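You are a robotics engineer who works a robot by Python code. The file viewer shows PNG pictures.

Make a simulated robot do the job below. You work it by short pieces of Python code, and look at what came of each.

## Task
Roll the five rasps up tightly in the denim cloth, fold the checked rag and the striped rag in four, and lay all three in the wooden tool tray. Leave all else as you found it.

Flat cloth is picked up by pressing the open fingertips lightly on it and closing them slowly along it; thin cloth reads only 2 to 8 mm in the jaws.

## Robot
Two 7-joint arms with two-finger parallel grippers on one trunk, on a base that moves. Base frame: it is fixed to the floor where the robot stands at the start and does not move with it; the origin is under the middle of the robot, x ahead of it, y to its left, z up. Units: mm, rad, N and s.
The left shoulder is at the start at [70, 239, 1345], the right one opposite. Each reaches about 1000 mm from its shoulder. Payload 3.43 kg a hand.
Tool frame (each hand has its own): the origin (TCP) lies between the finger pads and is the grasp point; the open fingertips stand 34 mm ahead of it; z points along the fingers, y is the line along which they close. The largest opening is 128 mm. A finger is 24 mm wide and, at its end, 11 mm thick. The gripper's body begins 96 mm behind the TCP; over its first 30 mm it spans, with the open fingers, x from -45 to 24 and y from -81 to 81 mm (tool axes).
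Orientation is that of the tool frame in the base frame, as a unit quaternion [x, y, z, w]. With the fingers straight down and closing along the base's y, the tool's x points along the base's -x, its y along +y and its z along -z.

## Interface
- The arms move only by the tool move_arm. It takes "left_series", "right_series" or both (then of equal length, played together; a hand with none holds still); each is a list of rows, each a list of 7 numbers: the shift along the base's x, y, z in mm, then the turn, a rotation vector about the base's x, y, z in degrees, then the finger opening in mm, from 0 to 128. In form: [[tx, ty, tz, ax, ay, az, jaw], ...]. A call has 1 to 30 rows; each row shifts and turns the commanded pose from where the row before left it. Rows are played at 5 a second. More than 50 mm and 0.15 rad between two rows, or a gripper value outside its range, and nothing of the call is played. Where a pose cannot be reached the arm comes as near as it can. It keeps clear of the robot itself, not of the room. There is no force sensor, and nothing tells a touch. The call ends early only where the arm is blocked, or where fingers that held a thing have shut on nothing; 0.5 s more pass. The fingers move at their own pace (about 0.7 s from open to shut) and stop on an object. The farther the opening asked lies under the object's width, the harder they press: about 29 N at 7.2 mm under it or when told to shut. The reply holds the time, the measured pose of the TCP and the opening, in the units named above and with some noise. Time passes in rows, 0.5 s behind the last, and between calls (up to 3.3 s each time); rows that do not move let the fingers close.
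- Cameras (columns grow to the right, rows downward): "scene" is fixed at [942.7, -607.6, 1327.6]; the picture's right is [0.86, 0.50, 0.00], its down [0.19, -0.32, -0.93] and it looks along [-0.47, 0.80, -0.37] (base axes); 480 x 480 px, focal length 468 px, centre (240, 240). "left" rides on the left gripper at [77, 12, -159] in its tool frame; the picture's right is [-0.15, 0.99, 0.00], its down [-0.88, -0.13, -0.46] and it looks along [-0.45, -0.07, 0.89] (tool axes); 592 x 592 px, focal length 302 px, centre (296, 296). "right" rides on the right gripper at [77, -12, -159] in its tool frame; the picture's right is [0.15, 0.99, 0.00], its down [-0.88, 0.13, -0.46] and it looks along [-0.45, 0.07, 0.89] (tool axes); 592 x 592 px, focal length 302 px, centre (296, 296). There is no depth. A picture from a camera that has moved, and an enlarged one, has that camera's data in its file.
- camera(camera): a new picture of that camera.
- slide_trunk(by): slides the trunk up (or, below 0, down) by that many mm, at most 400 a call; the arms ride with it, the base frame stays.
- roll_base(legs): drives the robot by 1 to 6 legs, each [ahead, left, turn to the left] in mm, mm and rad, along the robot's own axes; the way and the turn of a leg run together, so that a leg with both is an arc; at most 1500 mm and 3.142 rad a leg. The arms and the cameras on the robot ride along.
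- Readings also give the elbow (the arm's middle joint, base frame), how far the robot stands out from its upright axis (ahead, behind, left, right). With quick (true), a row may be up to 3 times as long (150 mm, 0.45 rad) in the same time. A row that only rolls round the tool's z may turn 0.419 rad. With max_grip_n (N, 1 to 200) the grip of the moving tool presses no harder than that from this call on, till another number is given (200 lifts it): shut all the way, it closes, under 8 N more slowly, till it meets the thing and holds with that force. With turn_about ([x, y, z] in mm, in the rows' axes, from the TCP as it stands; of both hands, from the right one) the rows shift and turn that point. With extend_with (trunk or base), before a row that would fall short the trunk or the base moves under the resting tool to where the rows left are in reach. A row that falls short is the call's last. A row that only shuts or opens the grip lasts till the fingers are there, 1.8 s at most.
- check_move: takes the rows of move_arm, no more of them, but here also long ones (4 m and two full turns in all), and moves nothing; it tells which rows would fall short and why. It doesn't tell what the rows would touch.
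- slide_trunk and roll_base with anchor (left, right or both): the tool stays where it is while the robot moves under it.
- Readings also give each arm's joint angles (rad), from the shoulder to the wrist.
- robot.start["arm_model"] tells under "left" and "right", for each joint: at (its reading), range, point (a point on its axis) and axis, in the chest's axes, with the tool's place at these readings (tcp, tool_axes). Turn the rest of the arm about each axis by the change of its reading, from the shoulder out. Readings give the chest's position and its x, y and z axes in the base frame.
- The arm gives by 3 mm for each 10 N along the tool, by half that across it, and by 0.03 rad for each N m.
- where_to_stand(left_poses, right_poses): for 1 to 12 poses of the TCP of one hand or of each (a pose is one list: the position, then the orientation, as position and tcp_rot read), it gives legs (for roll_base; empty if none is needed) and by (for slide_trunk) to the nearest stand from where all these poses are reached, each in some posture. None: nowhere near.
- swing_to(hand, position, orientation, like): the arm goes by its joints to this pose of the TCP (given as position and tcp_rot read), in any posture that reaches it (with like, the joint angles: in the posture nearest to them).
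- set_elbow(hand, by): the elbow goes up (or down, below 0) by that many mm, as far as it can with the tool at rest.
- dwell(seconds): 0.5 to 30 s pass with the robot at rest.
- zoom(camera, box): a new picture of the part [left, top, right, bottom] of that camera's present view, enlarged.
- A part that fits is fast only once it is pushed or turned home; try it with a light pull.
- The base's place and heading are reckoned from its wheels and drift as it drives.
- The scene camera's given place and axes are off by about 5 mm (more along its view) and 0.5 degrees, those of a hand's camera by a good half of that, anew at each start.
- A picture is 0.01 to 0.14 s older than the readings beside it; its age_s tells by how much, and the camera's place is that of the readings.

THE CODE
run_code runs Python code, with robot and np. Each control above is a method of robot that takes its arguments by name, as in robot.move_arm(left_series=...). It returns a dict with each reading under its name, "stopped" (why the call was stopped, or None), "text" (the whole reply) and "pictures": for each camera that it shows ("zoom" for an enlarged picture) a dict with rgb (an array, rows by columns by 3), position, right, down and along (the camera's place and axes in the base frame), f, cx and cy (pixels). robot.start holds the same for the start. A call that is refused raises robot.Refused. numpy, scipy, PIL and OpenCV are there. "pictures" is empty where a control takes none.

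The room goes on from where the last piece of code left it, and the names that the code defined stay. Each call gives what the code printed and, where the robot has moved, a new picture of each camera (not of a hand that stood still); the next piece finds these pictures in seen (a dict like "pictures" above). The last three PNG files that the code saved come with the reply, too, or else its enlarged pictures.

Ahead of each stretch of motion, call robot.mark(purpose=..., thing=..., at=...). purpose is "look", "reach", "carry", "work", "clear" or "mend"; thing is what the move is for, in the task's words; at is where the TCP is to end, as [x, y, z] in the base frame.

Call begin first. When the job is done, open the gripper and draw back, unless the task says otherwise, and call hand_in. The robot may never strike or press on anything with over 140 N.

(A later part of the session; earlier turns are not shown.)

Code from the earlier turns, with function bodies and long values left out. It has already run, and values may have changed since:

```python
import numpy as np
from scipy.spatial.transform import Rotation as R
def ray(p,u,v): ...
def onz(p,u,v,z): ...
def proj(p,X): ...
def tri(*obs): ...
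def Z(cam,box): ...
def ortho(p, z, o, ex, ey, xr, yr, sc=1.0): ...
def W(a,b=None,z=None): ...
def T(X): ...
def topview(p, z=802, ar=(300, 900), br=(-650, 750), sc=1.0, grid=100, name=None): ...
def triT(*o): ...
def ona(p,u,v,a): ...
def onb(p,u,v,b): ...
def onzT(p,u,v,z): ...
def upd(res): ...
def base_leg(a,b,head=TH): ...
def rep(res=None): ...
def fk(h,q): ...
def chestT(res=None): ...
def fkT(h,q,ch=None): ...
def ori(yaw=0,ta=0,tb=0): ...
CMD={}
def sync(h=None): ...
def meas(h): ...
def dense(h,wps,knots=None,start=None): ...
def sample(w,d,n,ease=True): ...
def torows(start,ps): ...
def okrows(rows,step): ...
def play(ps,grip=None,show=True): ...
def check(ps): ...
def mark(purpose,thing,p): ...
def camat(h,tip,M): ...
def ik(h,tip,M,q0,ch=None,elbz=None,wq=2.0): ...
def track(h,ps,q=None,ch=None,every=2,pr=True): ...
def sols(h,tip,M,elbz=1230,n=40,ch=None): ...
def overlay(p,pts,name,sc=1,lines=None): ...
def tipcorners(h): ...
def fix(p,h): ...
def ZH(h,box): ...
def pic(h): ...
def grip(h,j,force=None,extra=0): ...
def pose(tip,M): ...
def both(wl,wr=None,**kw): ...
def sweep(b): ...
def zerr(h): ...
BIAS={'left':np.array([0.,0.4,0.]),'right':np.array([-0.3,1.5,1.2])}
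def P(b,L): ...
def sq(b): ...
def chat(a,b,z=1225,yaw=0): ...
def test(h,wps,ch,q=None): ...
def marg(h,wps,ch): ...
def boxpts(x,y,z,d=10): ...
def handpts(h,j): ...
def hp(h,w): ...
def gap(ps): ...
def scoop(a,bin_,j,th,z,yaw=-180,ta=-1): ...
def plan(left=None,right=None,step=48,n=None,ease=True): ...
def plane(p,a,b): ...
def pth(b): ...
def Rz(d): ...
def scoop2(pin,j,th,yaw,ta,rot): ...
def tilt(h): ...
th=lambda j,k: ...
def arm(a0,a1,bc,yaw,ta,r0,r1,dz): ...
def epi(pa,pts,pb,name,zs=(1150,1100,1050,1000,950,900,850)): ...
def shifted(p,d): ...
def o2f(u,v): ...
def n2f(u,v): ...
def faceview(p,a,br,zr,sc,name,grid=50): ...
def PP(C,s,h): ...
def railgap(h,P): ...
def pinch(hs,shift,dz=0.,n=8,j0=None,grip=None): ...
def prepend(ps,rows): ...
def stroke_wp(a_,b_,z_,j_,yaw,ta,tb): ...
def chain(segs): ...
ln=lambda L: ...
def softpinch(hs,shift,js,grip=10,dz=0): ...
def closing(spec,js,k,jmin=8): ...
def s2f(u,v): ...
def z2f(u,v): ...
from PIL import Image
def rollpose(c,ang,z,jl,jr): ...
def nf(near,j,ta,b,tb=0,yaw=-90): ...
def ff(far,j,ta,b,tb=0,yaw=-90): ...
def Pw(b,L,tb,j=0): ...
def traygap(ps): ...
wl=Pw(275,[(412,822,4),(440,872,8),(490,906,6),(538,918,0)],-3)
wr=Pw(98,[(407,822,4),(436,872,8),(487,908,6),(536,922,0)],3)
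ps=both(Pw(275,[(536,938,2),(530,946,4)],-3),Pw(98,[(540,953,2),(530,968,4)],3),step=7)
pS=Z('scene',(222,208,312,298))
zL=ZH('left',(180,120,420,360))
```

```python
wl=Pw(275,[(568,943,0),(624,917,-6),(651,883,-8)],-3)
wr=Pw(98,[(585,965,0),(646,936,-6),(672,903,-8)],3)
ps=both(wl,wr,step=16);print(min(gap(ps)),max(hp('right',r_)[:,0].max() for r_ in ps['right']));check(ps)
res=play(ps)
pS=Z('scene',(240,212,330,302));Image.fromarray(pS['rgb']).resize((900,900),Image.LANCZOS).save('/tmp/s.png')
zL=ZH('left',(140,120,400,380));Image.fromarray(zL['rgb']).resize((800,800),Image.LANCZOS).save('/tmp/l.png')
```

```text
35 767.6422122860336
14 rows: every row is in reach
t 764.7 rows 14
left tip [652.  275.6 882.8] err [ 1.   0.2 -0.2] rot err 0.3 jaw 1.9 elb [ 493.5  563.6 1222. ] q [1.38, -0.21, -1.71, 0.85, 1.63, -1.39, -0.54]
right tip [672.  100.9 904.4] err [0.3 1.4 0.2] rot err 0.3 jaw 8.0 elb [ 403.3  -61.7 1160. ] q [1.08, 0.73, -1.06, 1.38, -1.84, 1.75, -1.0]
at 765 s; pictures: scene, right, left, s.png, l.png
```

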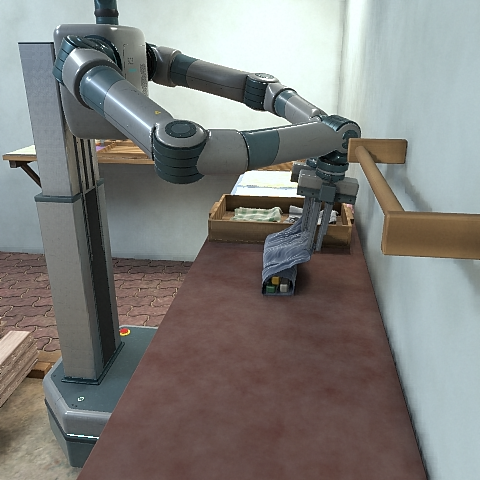

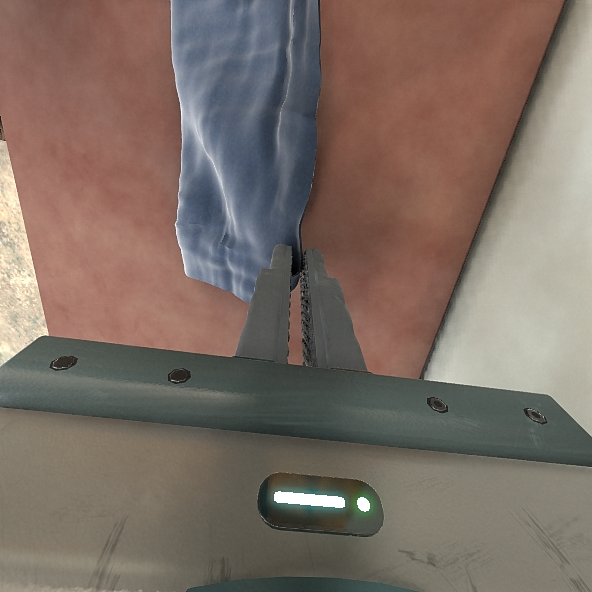

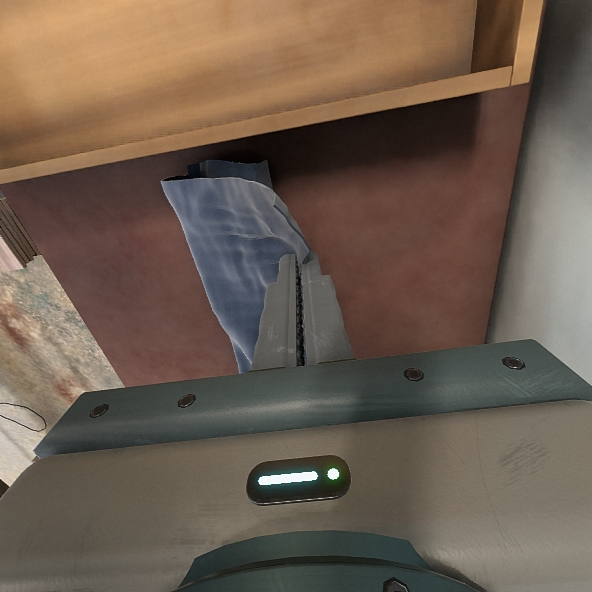

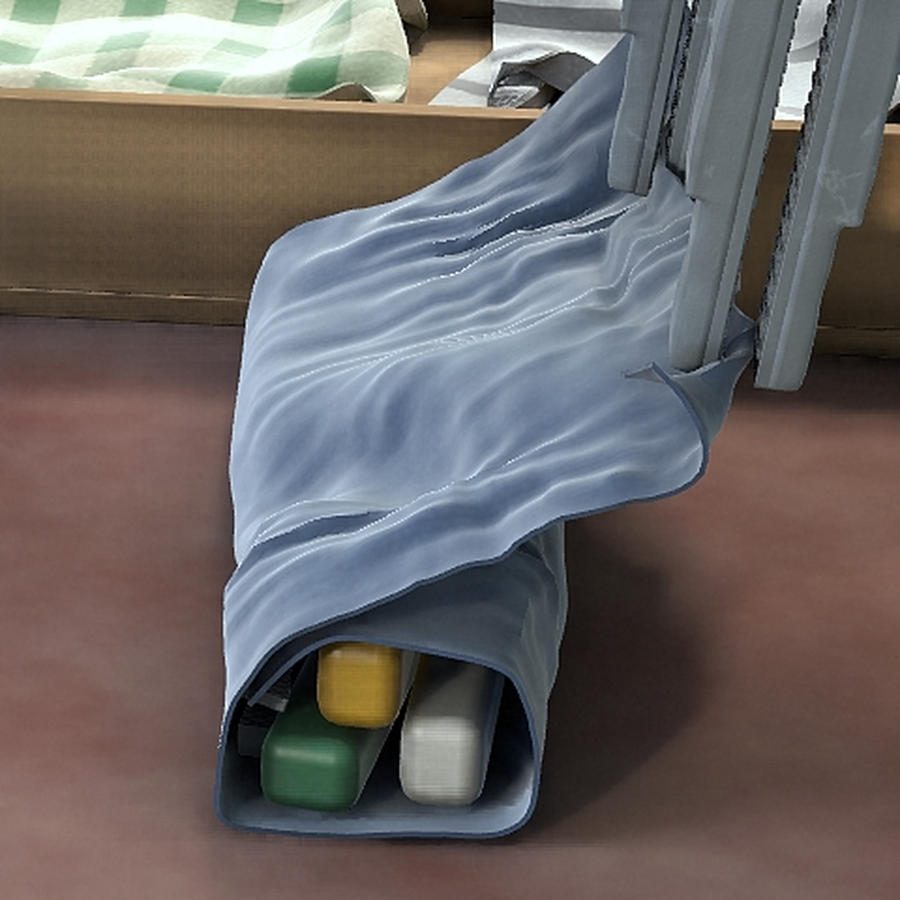

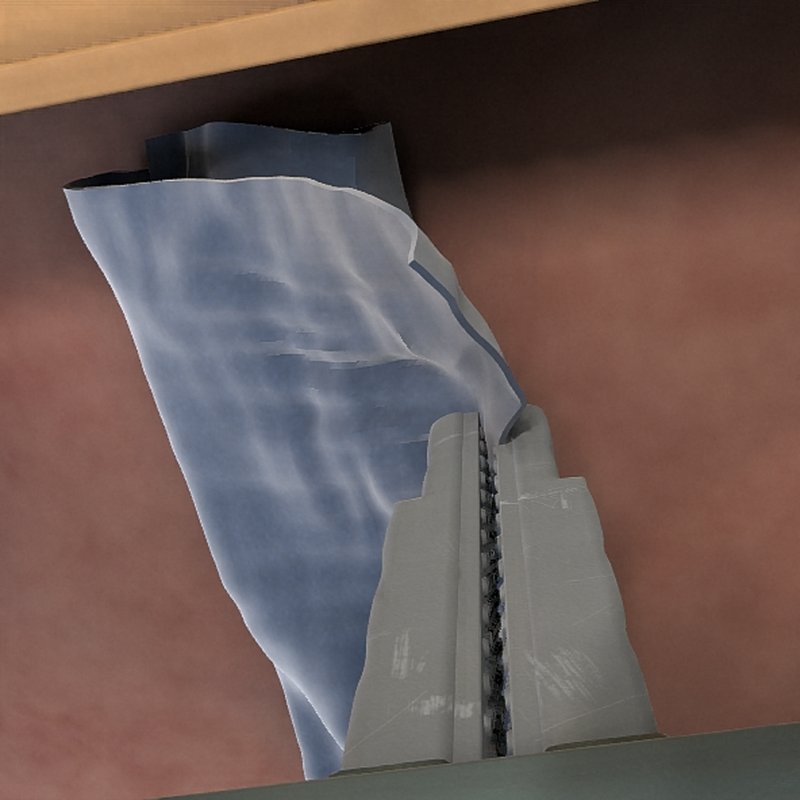

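```python
wl=Pw(279,[(668,868,-6)],-3)+Pw(283,[(673,846,-5),(669,822,-5)],-3)
wr=Pw(98,[(684,876,-6),(688,850,-5),(684,824,-5)],3)
ps=both(wl,wr,step=12);print(min(gap(ps)),max(hp('right',r_)[:,0].max() for r_ in ps['right']));check(ps)
res=play(ps)
pS=Z('scene',(240,220,325,305));Image.fromarray(pS['rgb']).resize((900,900),Image.LANCZOS).save('/tmp/s.png')
pl_m=pic('left');pr_m=pic('right')
A=topview(pl_m,828,(500,720),(170,370),3,20);B=topview(pr_m,828,(500,720),(20,220),3,20)
im=Image.new('RGB',(A.size[0]*2,A.size[1]));im.paste(A,(0,0));im.paste(B,(A.size[0],0));im.save('/tmp/l.png')
print(T(pl_m['position']),T(pr_m['position']))
```

```text
36 770.091730153987
9 rows: every row is in reach
t 767.0 rows 9
left tip [671.  282.8 822.1] err [ 2.  -0.6  0.1] rot err 0.3 jaw 1.9 elb [ 480.3  547.5 1190. ] q [1.3, -0.25, -1.76, 0.7, 1.6, -1.29, -0.63]
right tip [684.1 101.2 825.1] err [ 0.4  1.7 -0.1] rot err 0.2 jaw 8.0 elb [ 396.6  -49.2 1127. ] q [0.99, 0.7, -1.09, 1.3, -1.93, 1.58, -1.06]
[ 697.2  373.  1010.8] [ 690.4  165.5 1022.7]
at 767 s; pictures: scene, right, left, s.png, l.png
```

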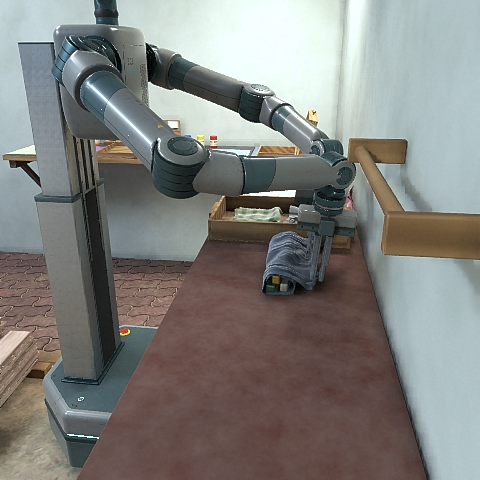

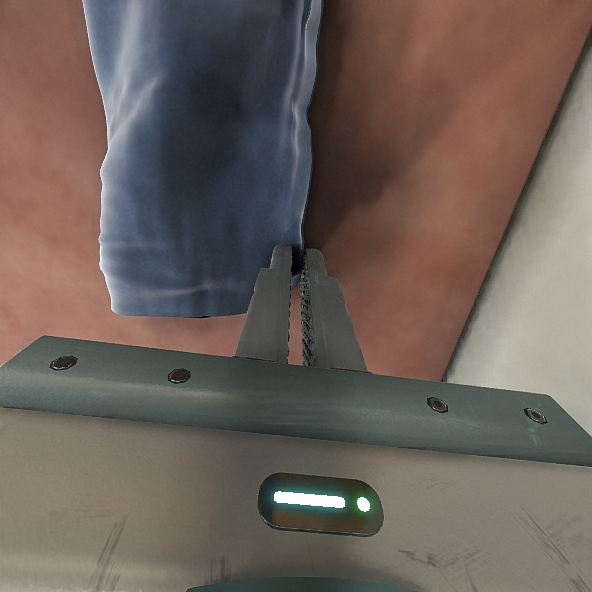

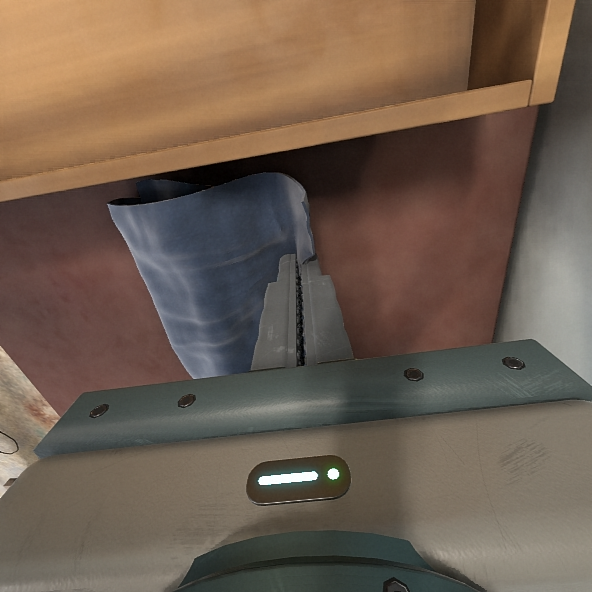

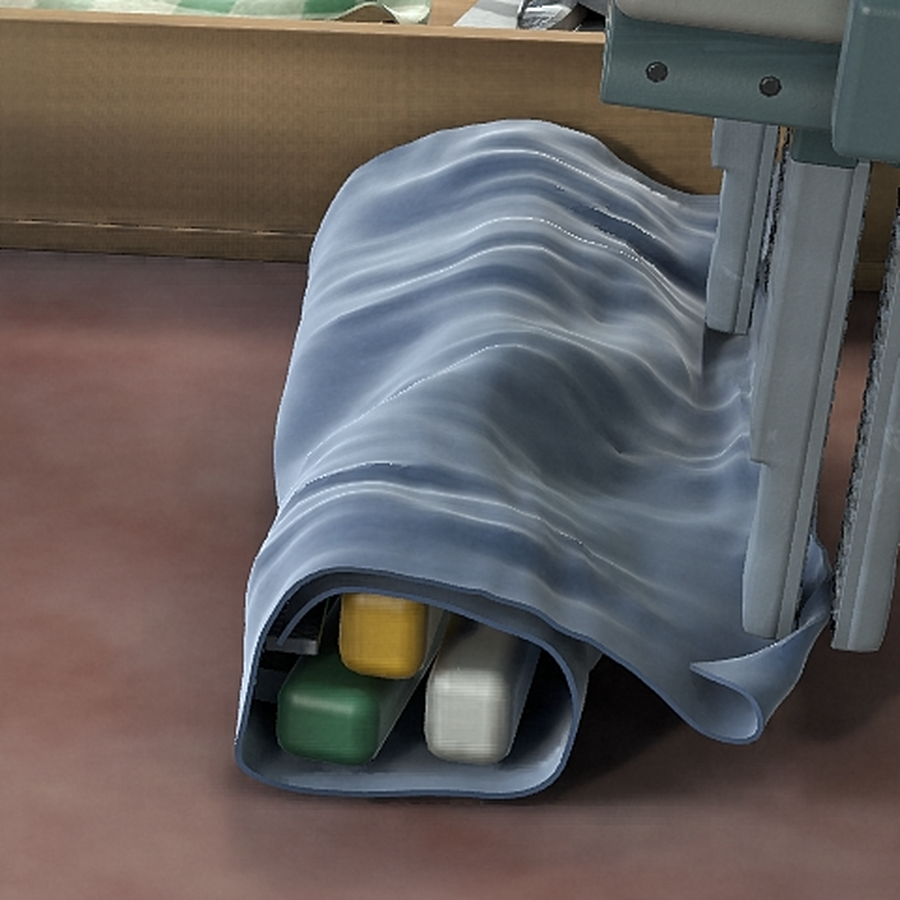

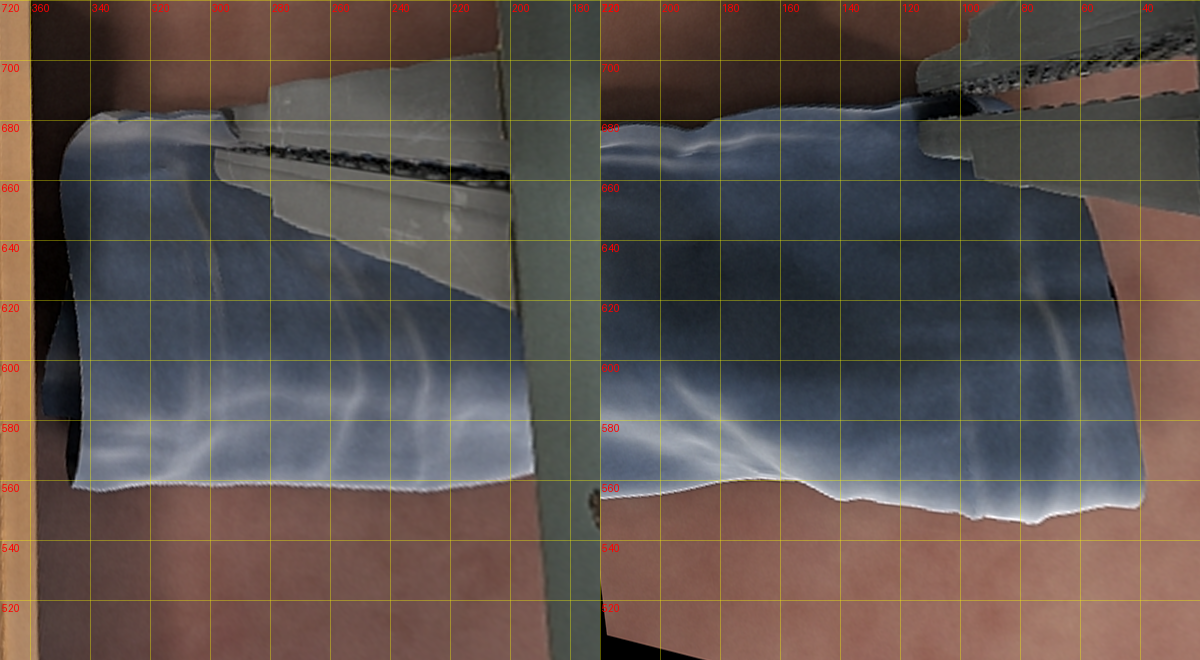

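```python
ps=both(Pw(283,[(663,810,-5)],-3),Pw(98,[(677,810,-5)],3),step=10)
play(ps,show=False)
rows={h:[[CMD[h][0]+np.array([7,0,0]),CMD[h][1],16.]] for h in ('left','right')}
mark('reach','roll of five rasps in the denim cloth',(594,274,831))
MLg=ori(-90,0,-3);MRg=ori(-90,0,3)
wl=[((675,283,812),ori(-90,-5,-3),18),((680,282,846),ori(-90,-4,-3),26),((650,279,880),ori(-90,-2,-3),70),((596,276,872),MLg,104)]
wr=[((690,98,812),ori(-90,-5,3),18),((694,99,846),ori(-90,-4,3),26),((660,100,882),ori(-90,-2,3),70),((602,102,874),MRg,104)]
ps=prepend(both(wl,wr,step=22),rows);print(min(gap(ps)),max(hp('right',r_)[:,0].max() for r_ in ps['right']));check(ps)
res=play(ps)
pS=Z('scene',(240,220,325,305));Image.fromarray(pS['rgb']).resize((900,900),Image.LANCZOS).save('/tmp/s.png')
pl_m=pic('left');pr_m=pic('right')
A=topview(pl_m,825,(520,720),(170,370),3,20);B=topview(pr_m,825,(520,720),(20,220),3,20)
im=Image.new('RGB',(A.size[0]*2,A.size[1]));im.paste(A,(0,0));im.paste(B,(A.size[0],0));im.save('/tmp/l.png')
print(T(pl_m['position']),T(pr_m['position']))
```

```text
33 773.1439903934756
12 rows: every row is in reach
t 771.4 rows 12
left tip [596.5 276.5 871.7] err [ 0.5  0.1 -0.3] rot err 0.4 jaw 103.7 elb [ 505.3  607.5 1234. ] q [1.42, -0.11, -1.82, 1.28, 1.49, -1.26, -0.18]
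right tip [602.4 104.7 875.7] err [0.7 1.2 0.5] rot err 0.2 jaw 104.1 elb [ 333.2 -118.1 1143. ] q [0.9, 0.91, -1.04, 1.78, -1.93, 1.59, -0.81]
[ 605.6  366.1 1062.6] [ 591.2  168.5 1073.4]
at 771 s; pictures: scene, right, left, s.png, l.png
```

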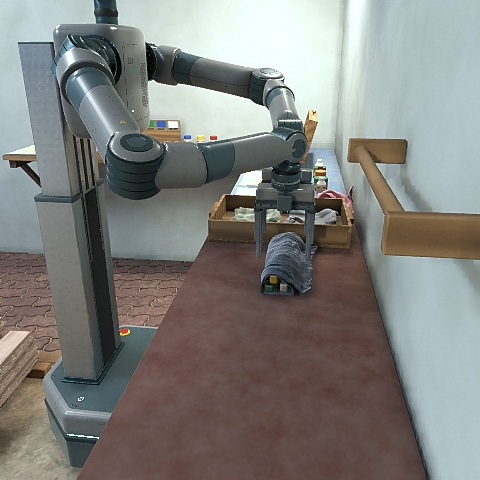

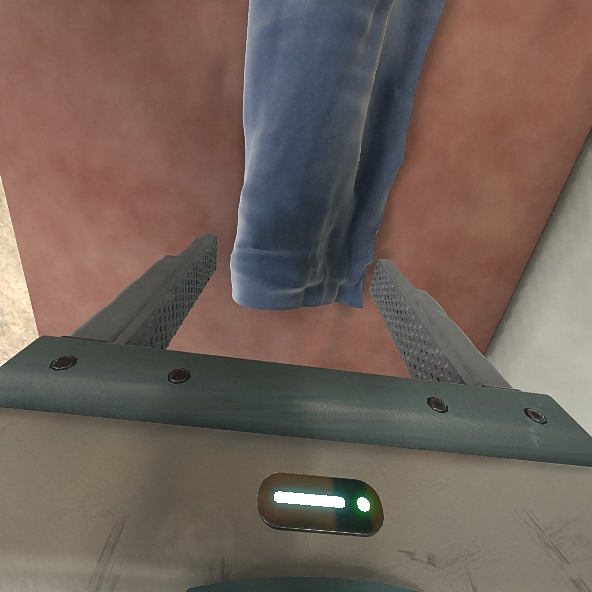

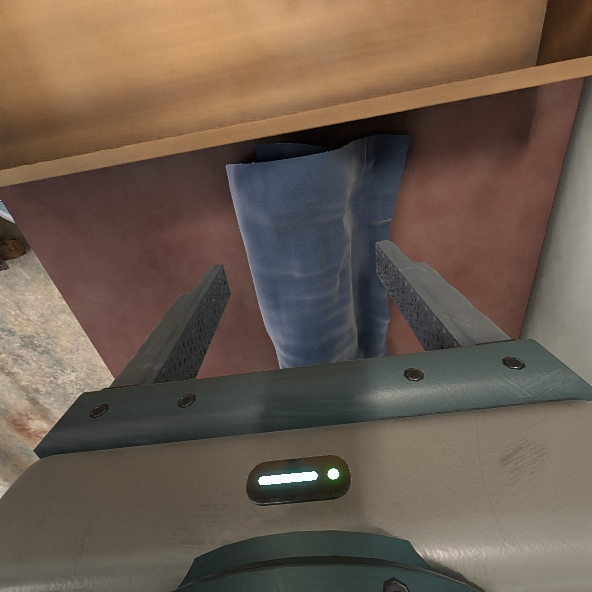

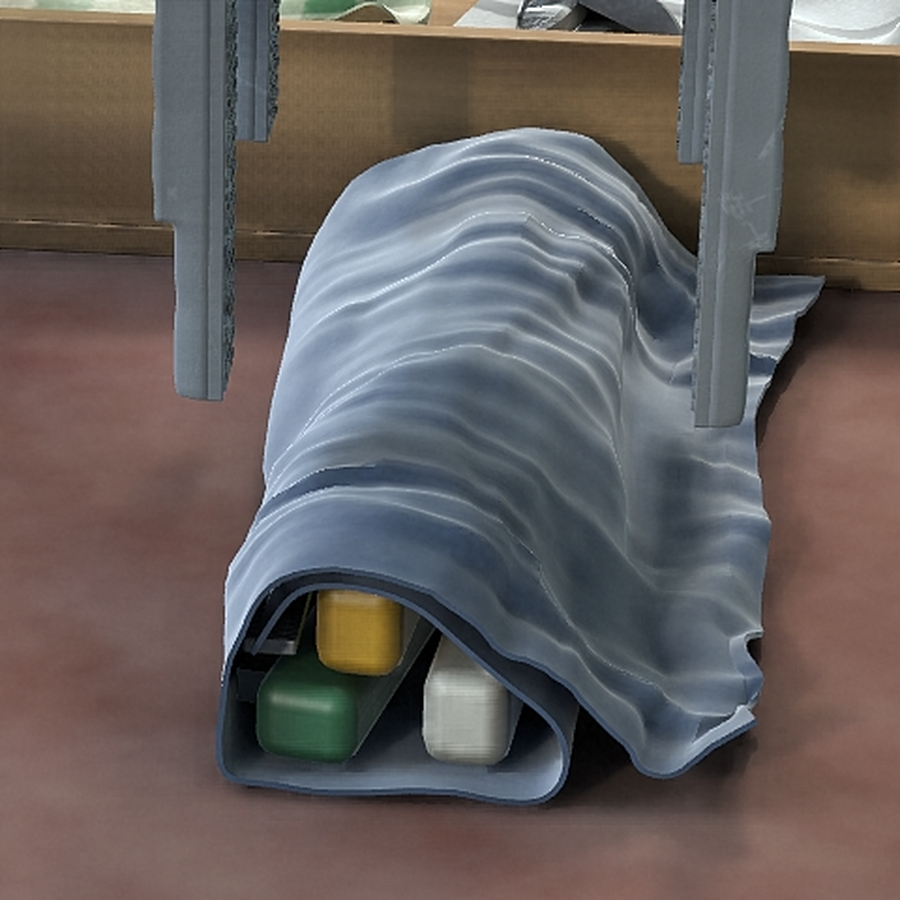

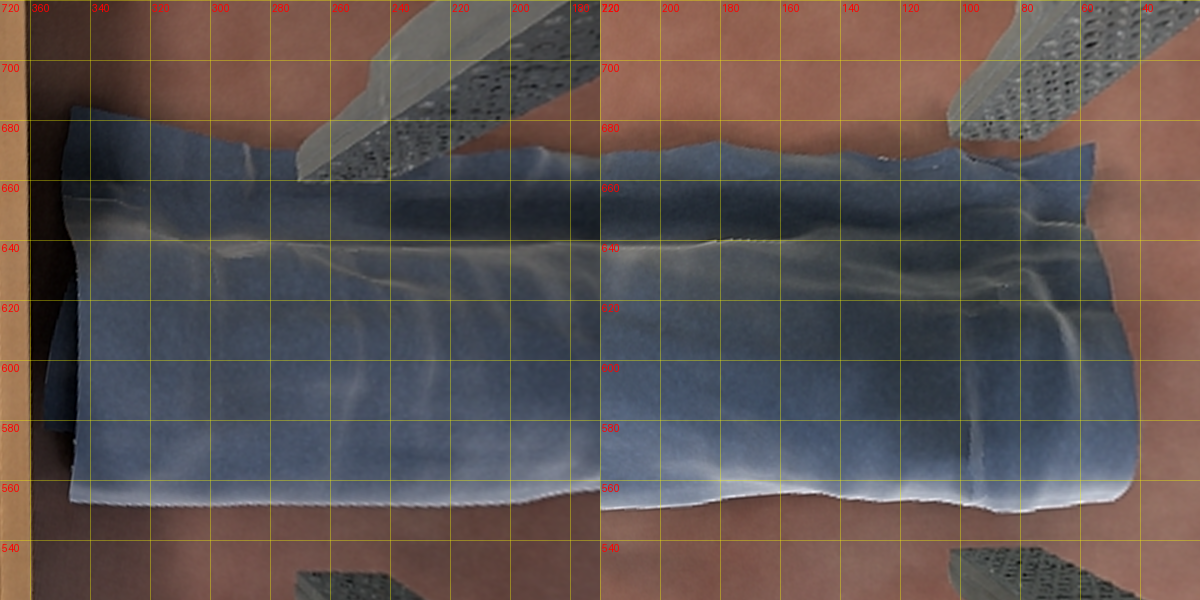

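```python
play(both([((596,274,831),MLg,100)],[((600,102,830),MRg,100)],step=20),show=False)
L_=[];R_=[]
js=[90,80,70,61,53,46,39,32,25,18,0,0]
for j in js:
    f_=min(1,(100-j)/70)
    L_.append([np.array([596-2*f_,274,831.])+BIAS['left'],MLg,float(j)])
    R_.append([np.array([600-7*f_,102,830.])+BIAS['right'],MRg,float(j)])
res=play({'left':L_,'right':R_},grip=200)
pS=Z('scene',(240,225,320,305));Image.fromarray(pS['rgb']).resize((900,900),Image.LANCZOS).save('/tmp/s.png')
zL=ZH('left',(180,120,420,360));Image.fromarray(zL['rgb']).resize((800,800),Image.LANCZOS).save('/tmp/l.png')
zR=ZH('right',(180,120,420,360));Image.fromarray(zR['rgb']).resize((800,800),Image.LANCZOS).save('/tmp/r.png')
```

```text
t 782.3 rows 12
left tip [593.9 274.2 832.7] err [-0.1 -0.2  1.7] rot err 0.3 jaw 9.1 elb [ 499.2  598.1 1210. ] q [1.36, -0.13, -1.85, 1.22, 1.47, -1.21, -0.2]
right tip [592.6 103.9 832.7] err [-0.1  0.4  1.5] rot err 0.1 jaw 24.7 elb [ 322.8 -117.  1125. ] q [0.84, 0.91, -1.06, 1.75, -1.97, 1.52, -0.82]
at 782 s; pictures: scene, right, left, s.png, l.png, r.png
```

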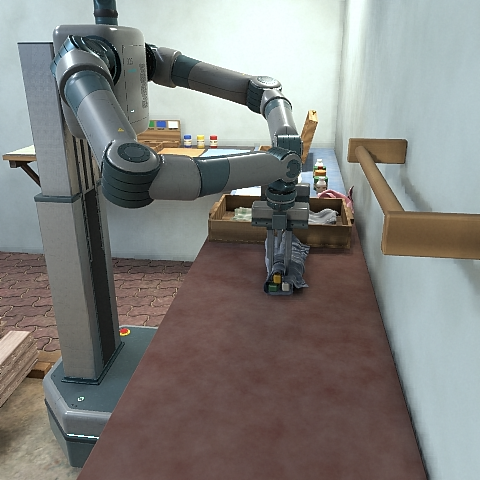

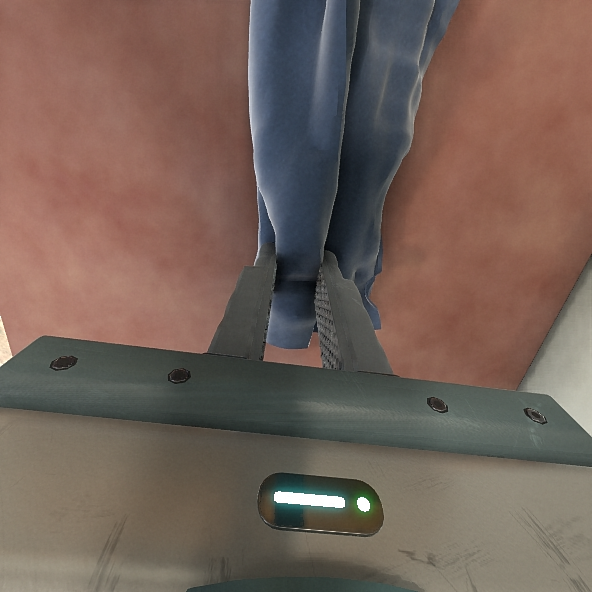

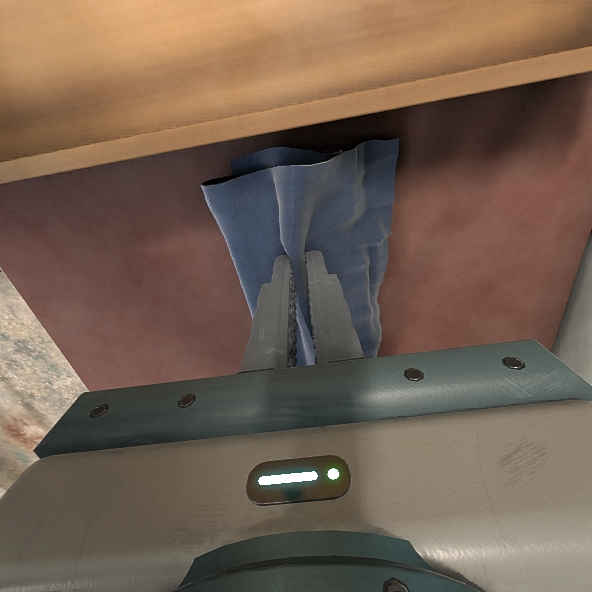

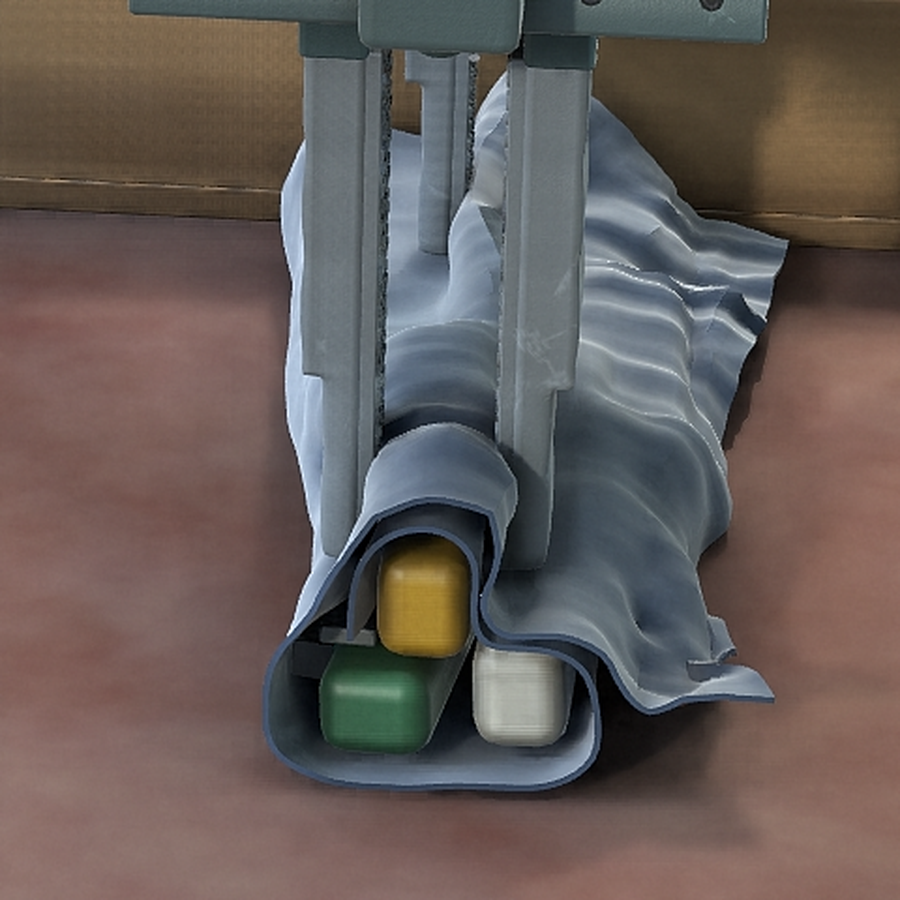

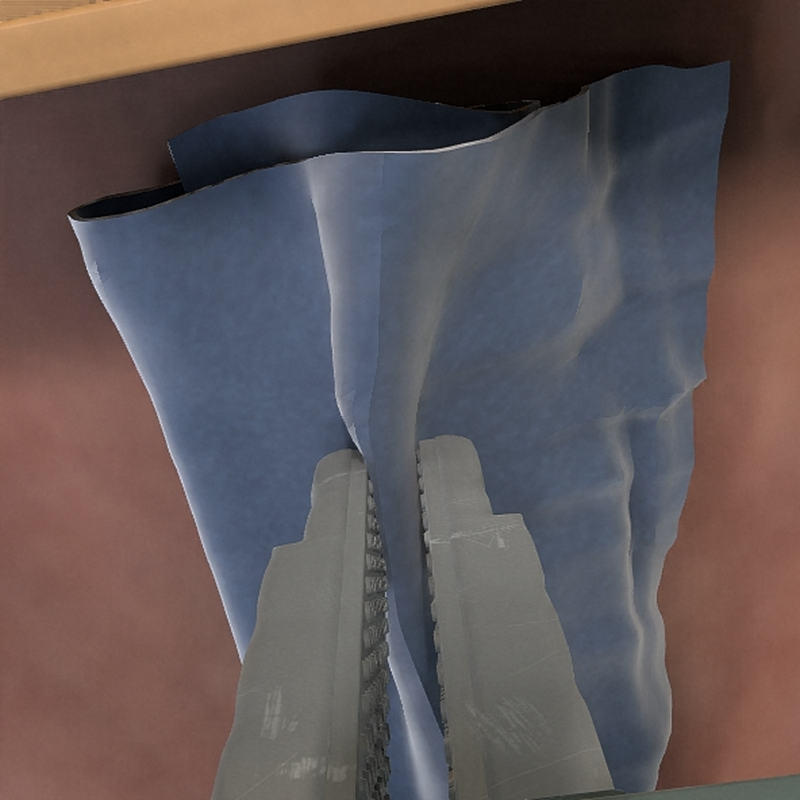

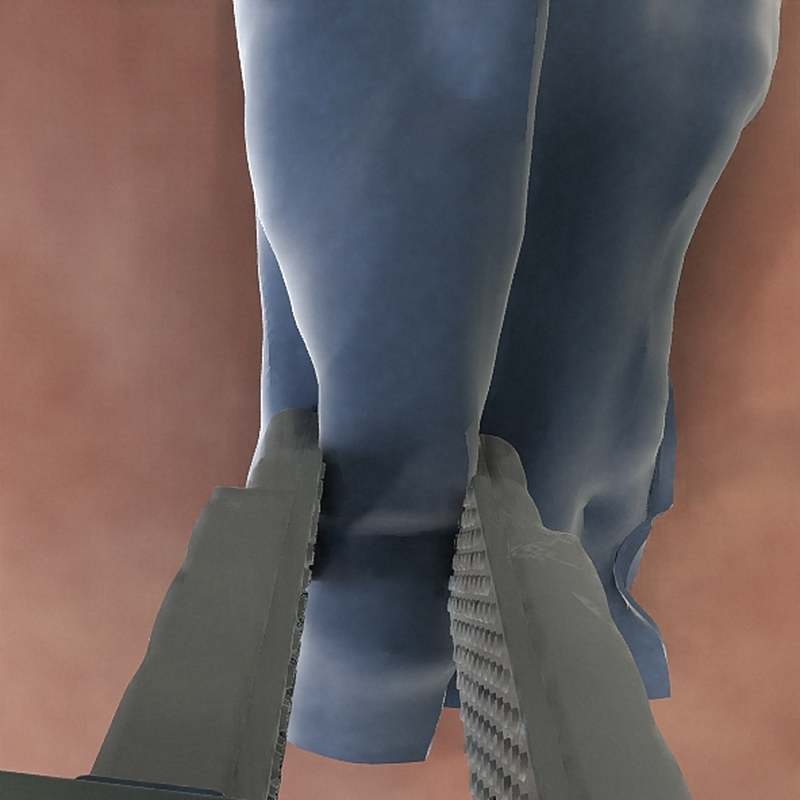

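```python
mark('carry','roll of five rasps in the denim cloth',(655,425,840))
ps=both([((594,274,857),MLg,0)],[((593,102,856),MRg,0)],step=6)
res=play(ps)
pS=Z('scene',(240,220,320,300));Image.fromarray(pS['rgb']).resize((900,900),Image.LANCZOS).save('/tmp/s.png')
zL=ZH('left',(180,120,420,360));Image.fromarray(zL['rgb']).resize((800,800),Image.LANCZOS).save('/tmp/l.png')
```

```text
t 784.3 rows 7
left tip [595.2 274.7 857.5] err [1.2 0.3 0.5] rot err 0.2 jaw 8.7 elb [ 503.2  605.1 1224. ] q [1.4, -0.11, -1.83, 1.26, 1.48, -1.24, -0.18]
right tip [594.  104.6 857.4] err [1.3 1.1 0.2] rot err 0.1 jaw 24.7 elb [ 325.7 -120.4 1135. ] q [0.87, 0.92, -1.04, 1.79, -1.94, 1.56, -0.8]
at 785 s; pictures: scene, right, left, s.png, l.png
```

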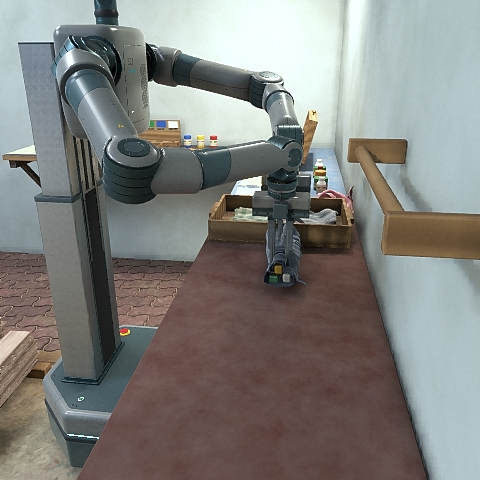

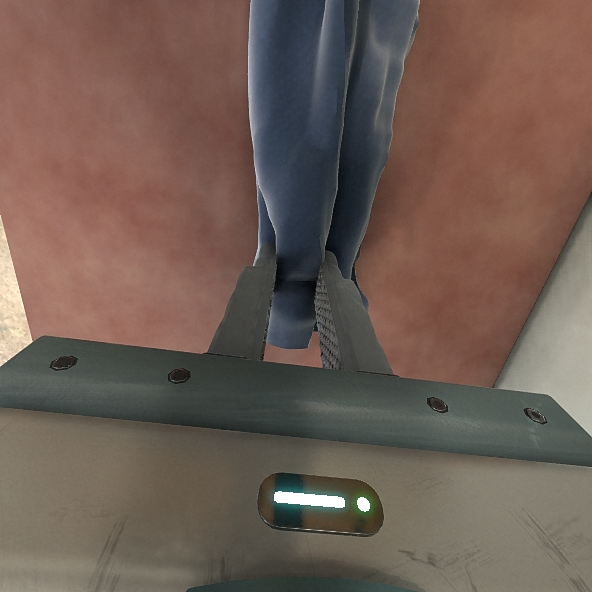

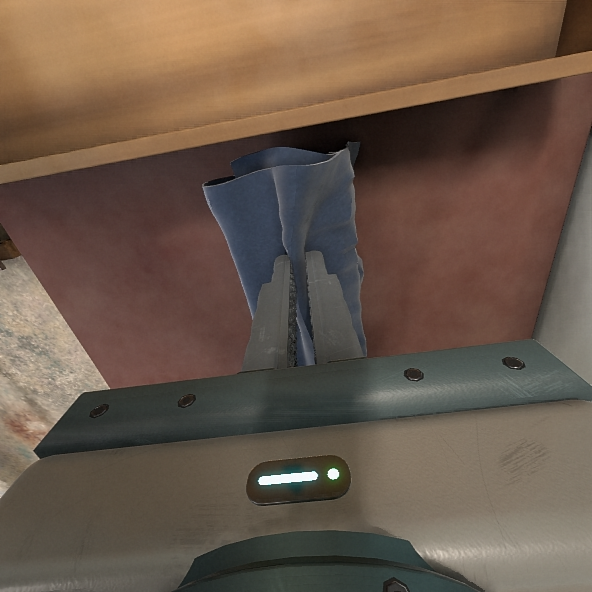

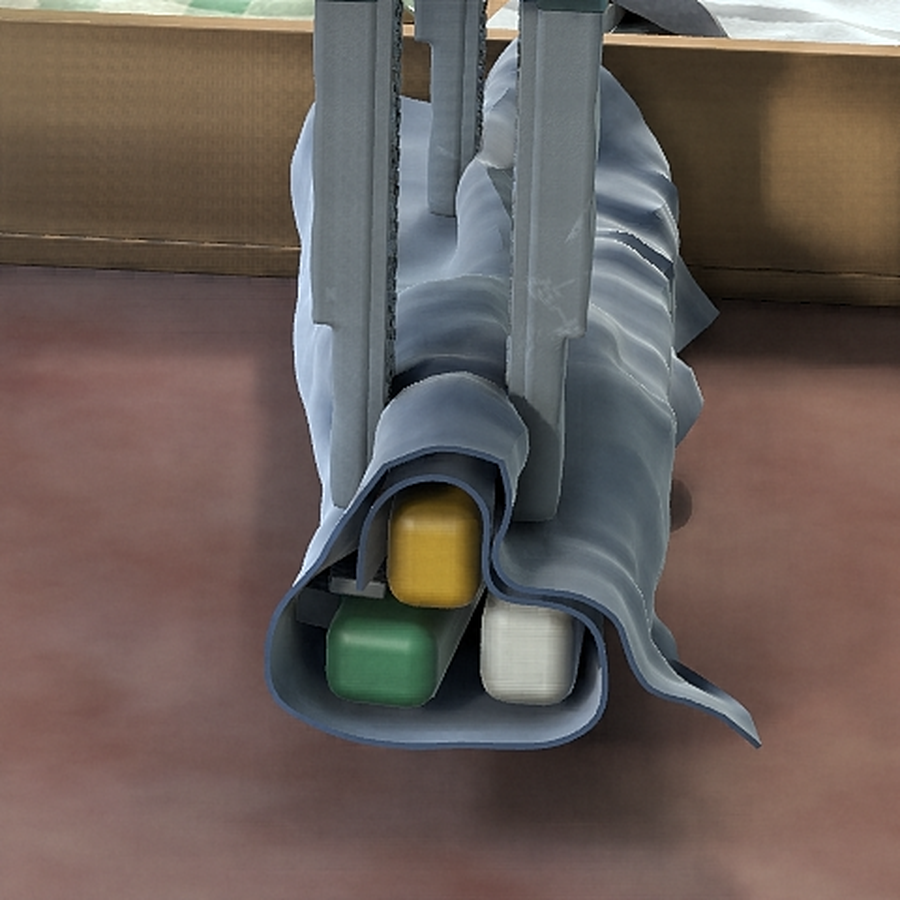

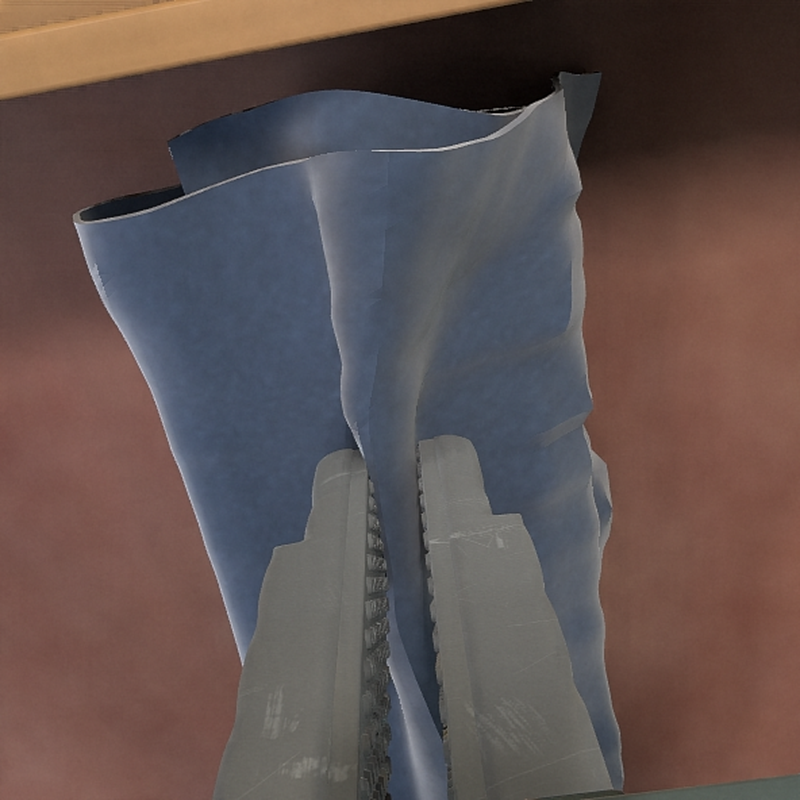

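```python
ps=both([((594,270,946),MLg,0)],[((593,98,945),MRg,0)],step=14)
res=play(ps)
pS=Z('scene',(240,180,325,265));Image.fromarray(pS['rgb']).resize((900,900),Image.LANCZOS).save('/tmp/s.png')
GL=np.array([594.,270.,0]);GR=np.array([593.,98.,-1.]);C0=np.array([593.5,188.,0])
def rollpose(c,ang,z,tb=0):
    Rr=Rz(ang);Tb=R.from_rotvec([np.radians(tb),0,0]).as_matrix()
    cl=np.array([c[0],c[1],z])
    return (cl+Rr@(GL-C0),Tb@Rr@MLg,0),(cl+Rr@(GR-C0),Tb@Rr@MRg,0)
keys=[]
for s in np.linspace(0,1,10)[1:]:
    keys.append(((593.5-23.5*s,188+(446-188)*s),-89.3*s,946+4*np.sin(np.pi*s)))
wl=[rollpose(*k)[0] for k in keys];wr=[rollpose(*k)[1] for k in keys]
ps_c=both(wl,wr,step=24);print(min(gap(ps_c)),max(hp('left',r_)[:,0].max() for r_ in ps_c['left']));check(ps_c)
ch=chestT()
test('left',[(w[0],w[1]) for w in wl],ch);test('right',[(w[0],w[1]) for w in wr]+[rollpose((570,415),-89.3,842)[1][:2]],ch)
```

```text
t 786.9 rows 9
left tip [595.3 270.7 945.8] err [ 1.3  0.3 -0.2] rot err 0.2 jaw 8.7 elb [ 510.9  610.6 1280. ] q [1.52, -0.1, -1.75, 1.34, 1.57, -1.34, -0.14]
right tip [593.9 100.6 946.3] err [1.2 1.1 0.1] rot err 0.1 jaw 24.7 elb [ 335.8 -130.  1171. ] q [0.99, 0.95, -0.99, 1.87, -1.83, 1.7, -0.76]
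31 778.8926031741482
19 rows: every row is in reach
l [605.5 297.4 947.4] e 0.0 marg 0.36 [1.53, -0.04, -1.75, 1.36, 1.58, -1.34, -0.36] elb [ 516.  631. 1279.] wr [ 608.  311. 1217.]
l [616.6 322.3 948.6] e 0.0 marg 0.41 [1.53, 0.01, -1.75, 1.37, 1.59, -1.34, -0.57] elb [ 518.  652. 1280.] wr [ 621.  336. 1218.]
l [626.8 344.9 949.5] e 0.0 marg 0.45 [1.53, 0.05, -1.74, 1.37, 1.6, -1.35, -0.78] elb [ 518.  669. 1281.] wr [ 634.  357. 1219.]
l [635.8 365.4 949.9] e 0.0 marg 0.49 [1.53, 0.08, -1.74, 1.37, 1.61, -1.36, -0.99] elb [ 518.  684. 1281.] wr [ 645.  376. 1220.]
l [643.2 384.1 949.9] e 0.0 marg 0.52 [1.53, 0.11, -1.74, 1.37, 1.61, -1.37, -1.2] elb [ 518.  697. 1281.] wr [ 654.  393. 1220.]
l [648.8 401.1 949.5] e 0.0 marg 0.54 [1.53, 0.14, -1.74, 1.37, 1.62, -1.38, -1.4] elb [ 517.  708. 1281.] wr [ 661.  408. 1219.]
l [652.2 417.  948.6] e 0.0 marg 0.57 [1.53, 0.17, -1.74, 1.38, 1.62, -1.38, -1.59] elb [ 516.  719. 1281.] wr [ 665.  422. 1218.]
l [653.3 432.  947.4] e 0.0 marg 0.59 [1.53, 0.19, -1.75, 1.39, 1.61, -1.39, -1.77] elb [ 515.  730. 1281.] wr [ 667.  435. 1217.]
l [652.  446.5 946. ] e 0.0 marg 0.61 [1.53, 0.22, -1.75, 1.42, 1.61, -1.39, -1.95] elb [ 513.  741. 1282.] wr [ 666.  447. 1216.]
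r [574.9 128.1 946.4] e 0.0 marg 0.28 [0.97, 0.92, -0.99, 1.95, -1.85, 1.73, -0.49] elb [ 342. -127. 1158.] wr [ 573.  114. 1216.]
r [557.3 160.8 947.6] e 0.0 marg 0.25 [0.95, 0.88, -0.98, 2.03, -1.87, 1.76, -0.21] elb [ 351. -114. 1147.] wr [ 553.  148. 1217.]
r [540.6 196.1 948.5] e 0.0 marg 0.2 [0.94, 0.82, -0.98, 2.1, -1.9, 1.8, 0.07] elb [ 363.  -96. 1133.] wr [ 534.  184. 1218.]
r [525.2 233.7 948.9] e 0.0 marg 0.15 [0.93, 0.74, -0.99, 2.15, -1.93, 1.86, 0.34] elb [ 380.  -69. 1117.] wr [ 516.  223. 1219.]
r [511.6 273.4 948.9] e 0.0 marg 0.08 [0.92, 0.64, -1.0, 2.18, -1.96, 1.92, 0.62] elb [ 397.  -35. 1100.] wr [ 501.  264. 1219.]
r [500.  314.8 948.5] e 0.0 marg 0.02 [0.92, 0.53, -1.02, 2.19, -2.0, 1.99, 0.88] elb [ 414.    7. 1083.] wr [ 488.  308. 1218.]
r [490.8 357.6 947.6] e 0.0 marg 0.02 [0.96, 0.44, -1.1, 2.17, -2.01, 1.99, 1.15] elb [ 435.   44. 1086.] wr [ 478.  353. 1217.]
r [484.1 401.2 946.4] e 0.0 marg 0.02 [1.0, 0.34, -1.17, 2.13, -2.02, 1.99, 1.4] elb [ 452.   86. 1089.] wr [ 470.  399. 1216.]
r [480.  445.4 945. ] e 0.0 marg 0.02 [1.02, 0.24, -1.22, 2.07, -2.03, 1.99, 1.63] elb [ 465.  130. 1091.] wr [ 466.  445. 1215.]
r [480.  414.4 841. ] e 0.0 marg 0.2 [0.9, 0.35, -1.33, 2.01, -2.22, 1.8, 1.51] elb [ 425.   84. 1050.] wr [ 466.  414. 1111.]
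at 787 s; pictures: scene, right, left, s.png
```

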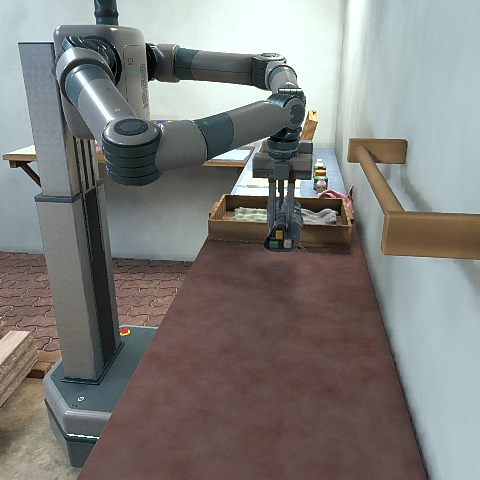

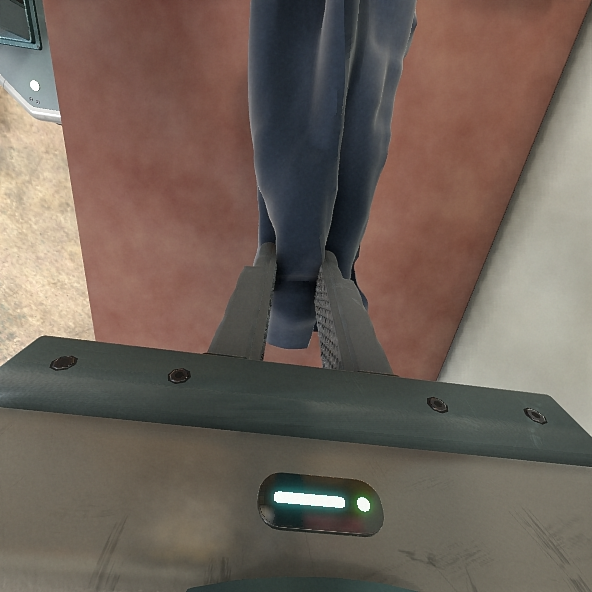

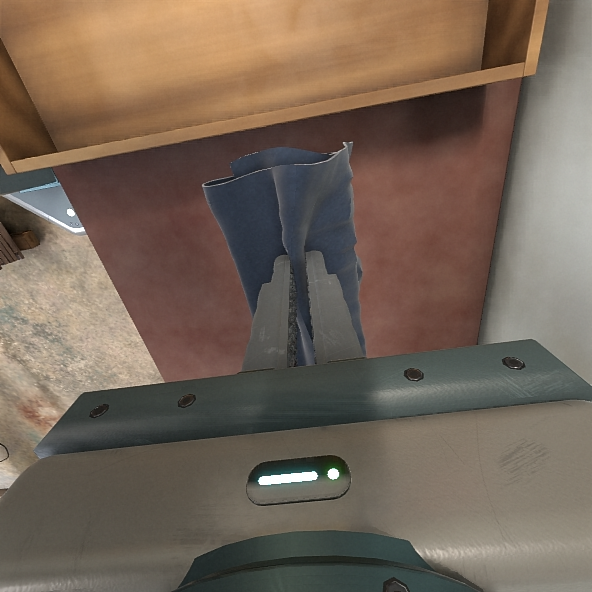

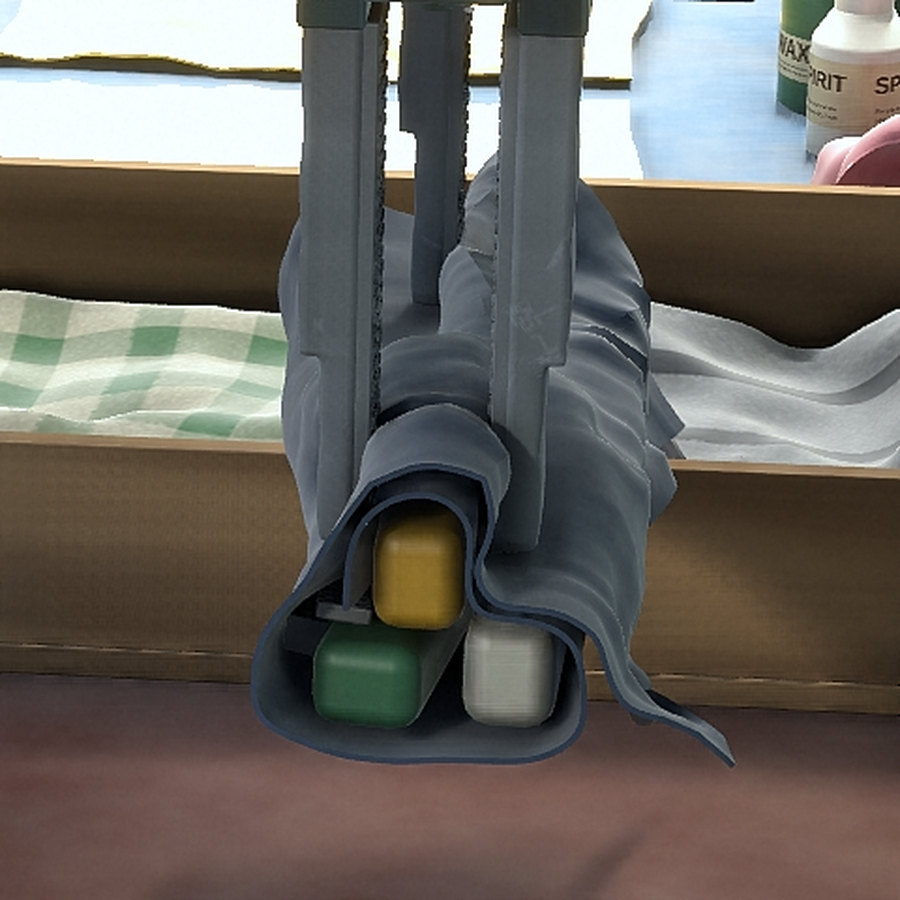

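```python
res=upd(robot.set_elbow(hand='right',by=110));print(res['stopped']);rep()
ps_c=both(wl,wr,step=24);check(ps_c)
ok=res['right_gripper_width']>20 and res['left_gripper_width']>6 and np.linalg.norm(meas('right')[0]-CMD['right'][0])<5
print(ok)
if ok: res=play(ps_c)
pS=Z('scene',(205,150,355,260));Image.fromarray(pS['rgb']).resize((960,960),Image.LANCZOS).save('/tmp/s.png')
pl_n=pic('left');pr_n=pic('right')
topview(pl_n,867,(360,800),(330,560),2.2,20,'/tmp/l.png');topview(pr_n,867,(360,800),(330,560),2.2,20,'/tmp/r.png')
print(T(pl_n['position']),T(pr_n['position']))
```

```text
None
t 789.1 stopped None
left T [595.4 272.3 980.2] jaw 8.7 x [0.0, 1.0, -0.05] z [-0.0, -0.05, -1.0] elb [ 510.9  610.6 1281. ] q [1.52, -0.1, -1.75, 1.34, 1.57, -1.33, -0.15]
right T [594.1  98.8 980.3] jaw 24.7 x [0.0, 1.0, 0.05] z [0.0, 0.05, -1.0] elb [ 351.6 -144.2 1284. ] q [1.5, 1.02, -1.71, 1.87, -1.64, 1.35, -0.7]
base [ 20.  439.6] 0.017 chest z 1307.6
19 rows: every row is in reach
True
t 793.5 rows 19
left tip [652.2 448.8 946.2] err [0.2 1.9 0.2] rot err 0.4 jaw 8.4 elb [ 511.4  744.6 1280. ] q [1.52, 0.22, -1.74, 1.42, 1.6, -1.41, -1.94]
right tip [481.5 449.2 947. ] err [1.8 2.3 0.8] rot err 0.3 jaw 24.7 elb [ 508.6  113.3 1228. ] q [1.39, 0.29, -1.62, 2.08, -1.83, 1.57, 1.79]
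[ 743.8  441.2 1136.1] [ 545.   459.6 1144.6]
at 794 s; pictures: scene, right, left, s.png, l.png, r.png
```

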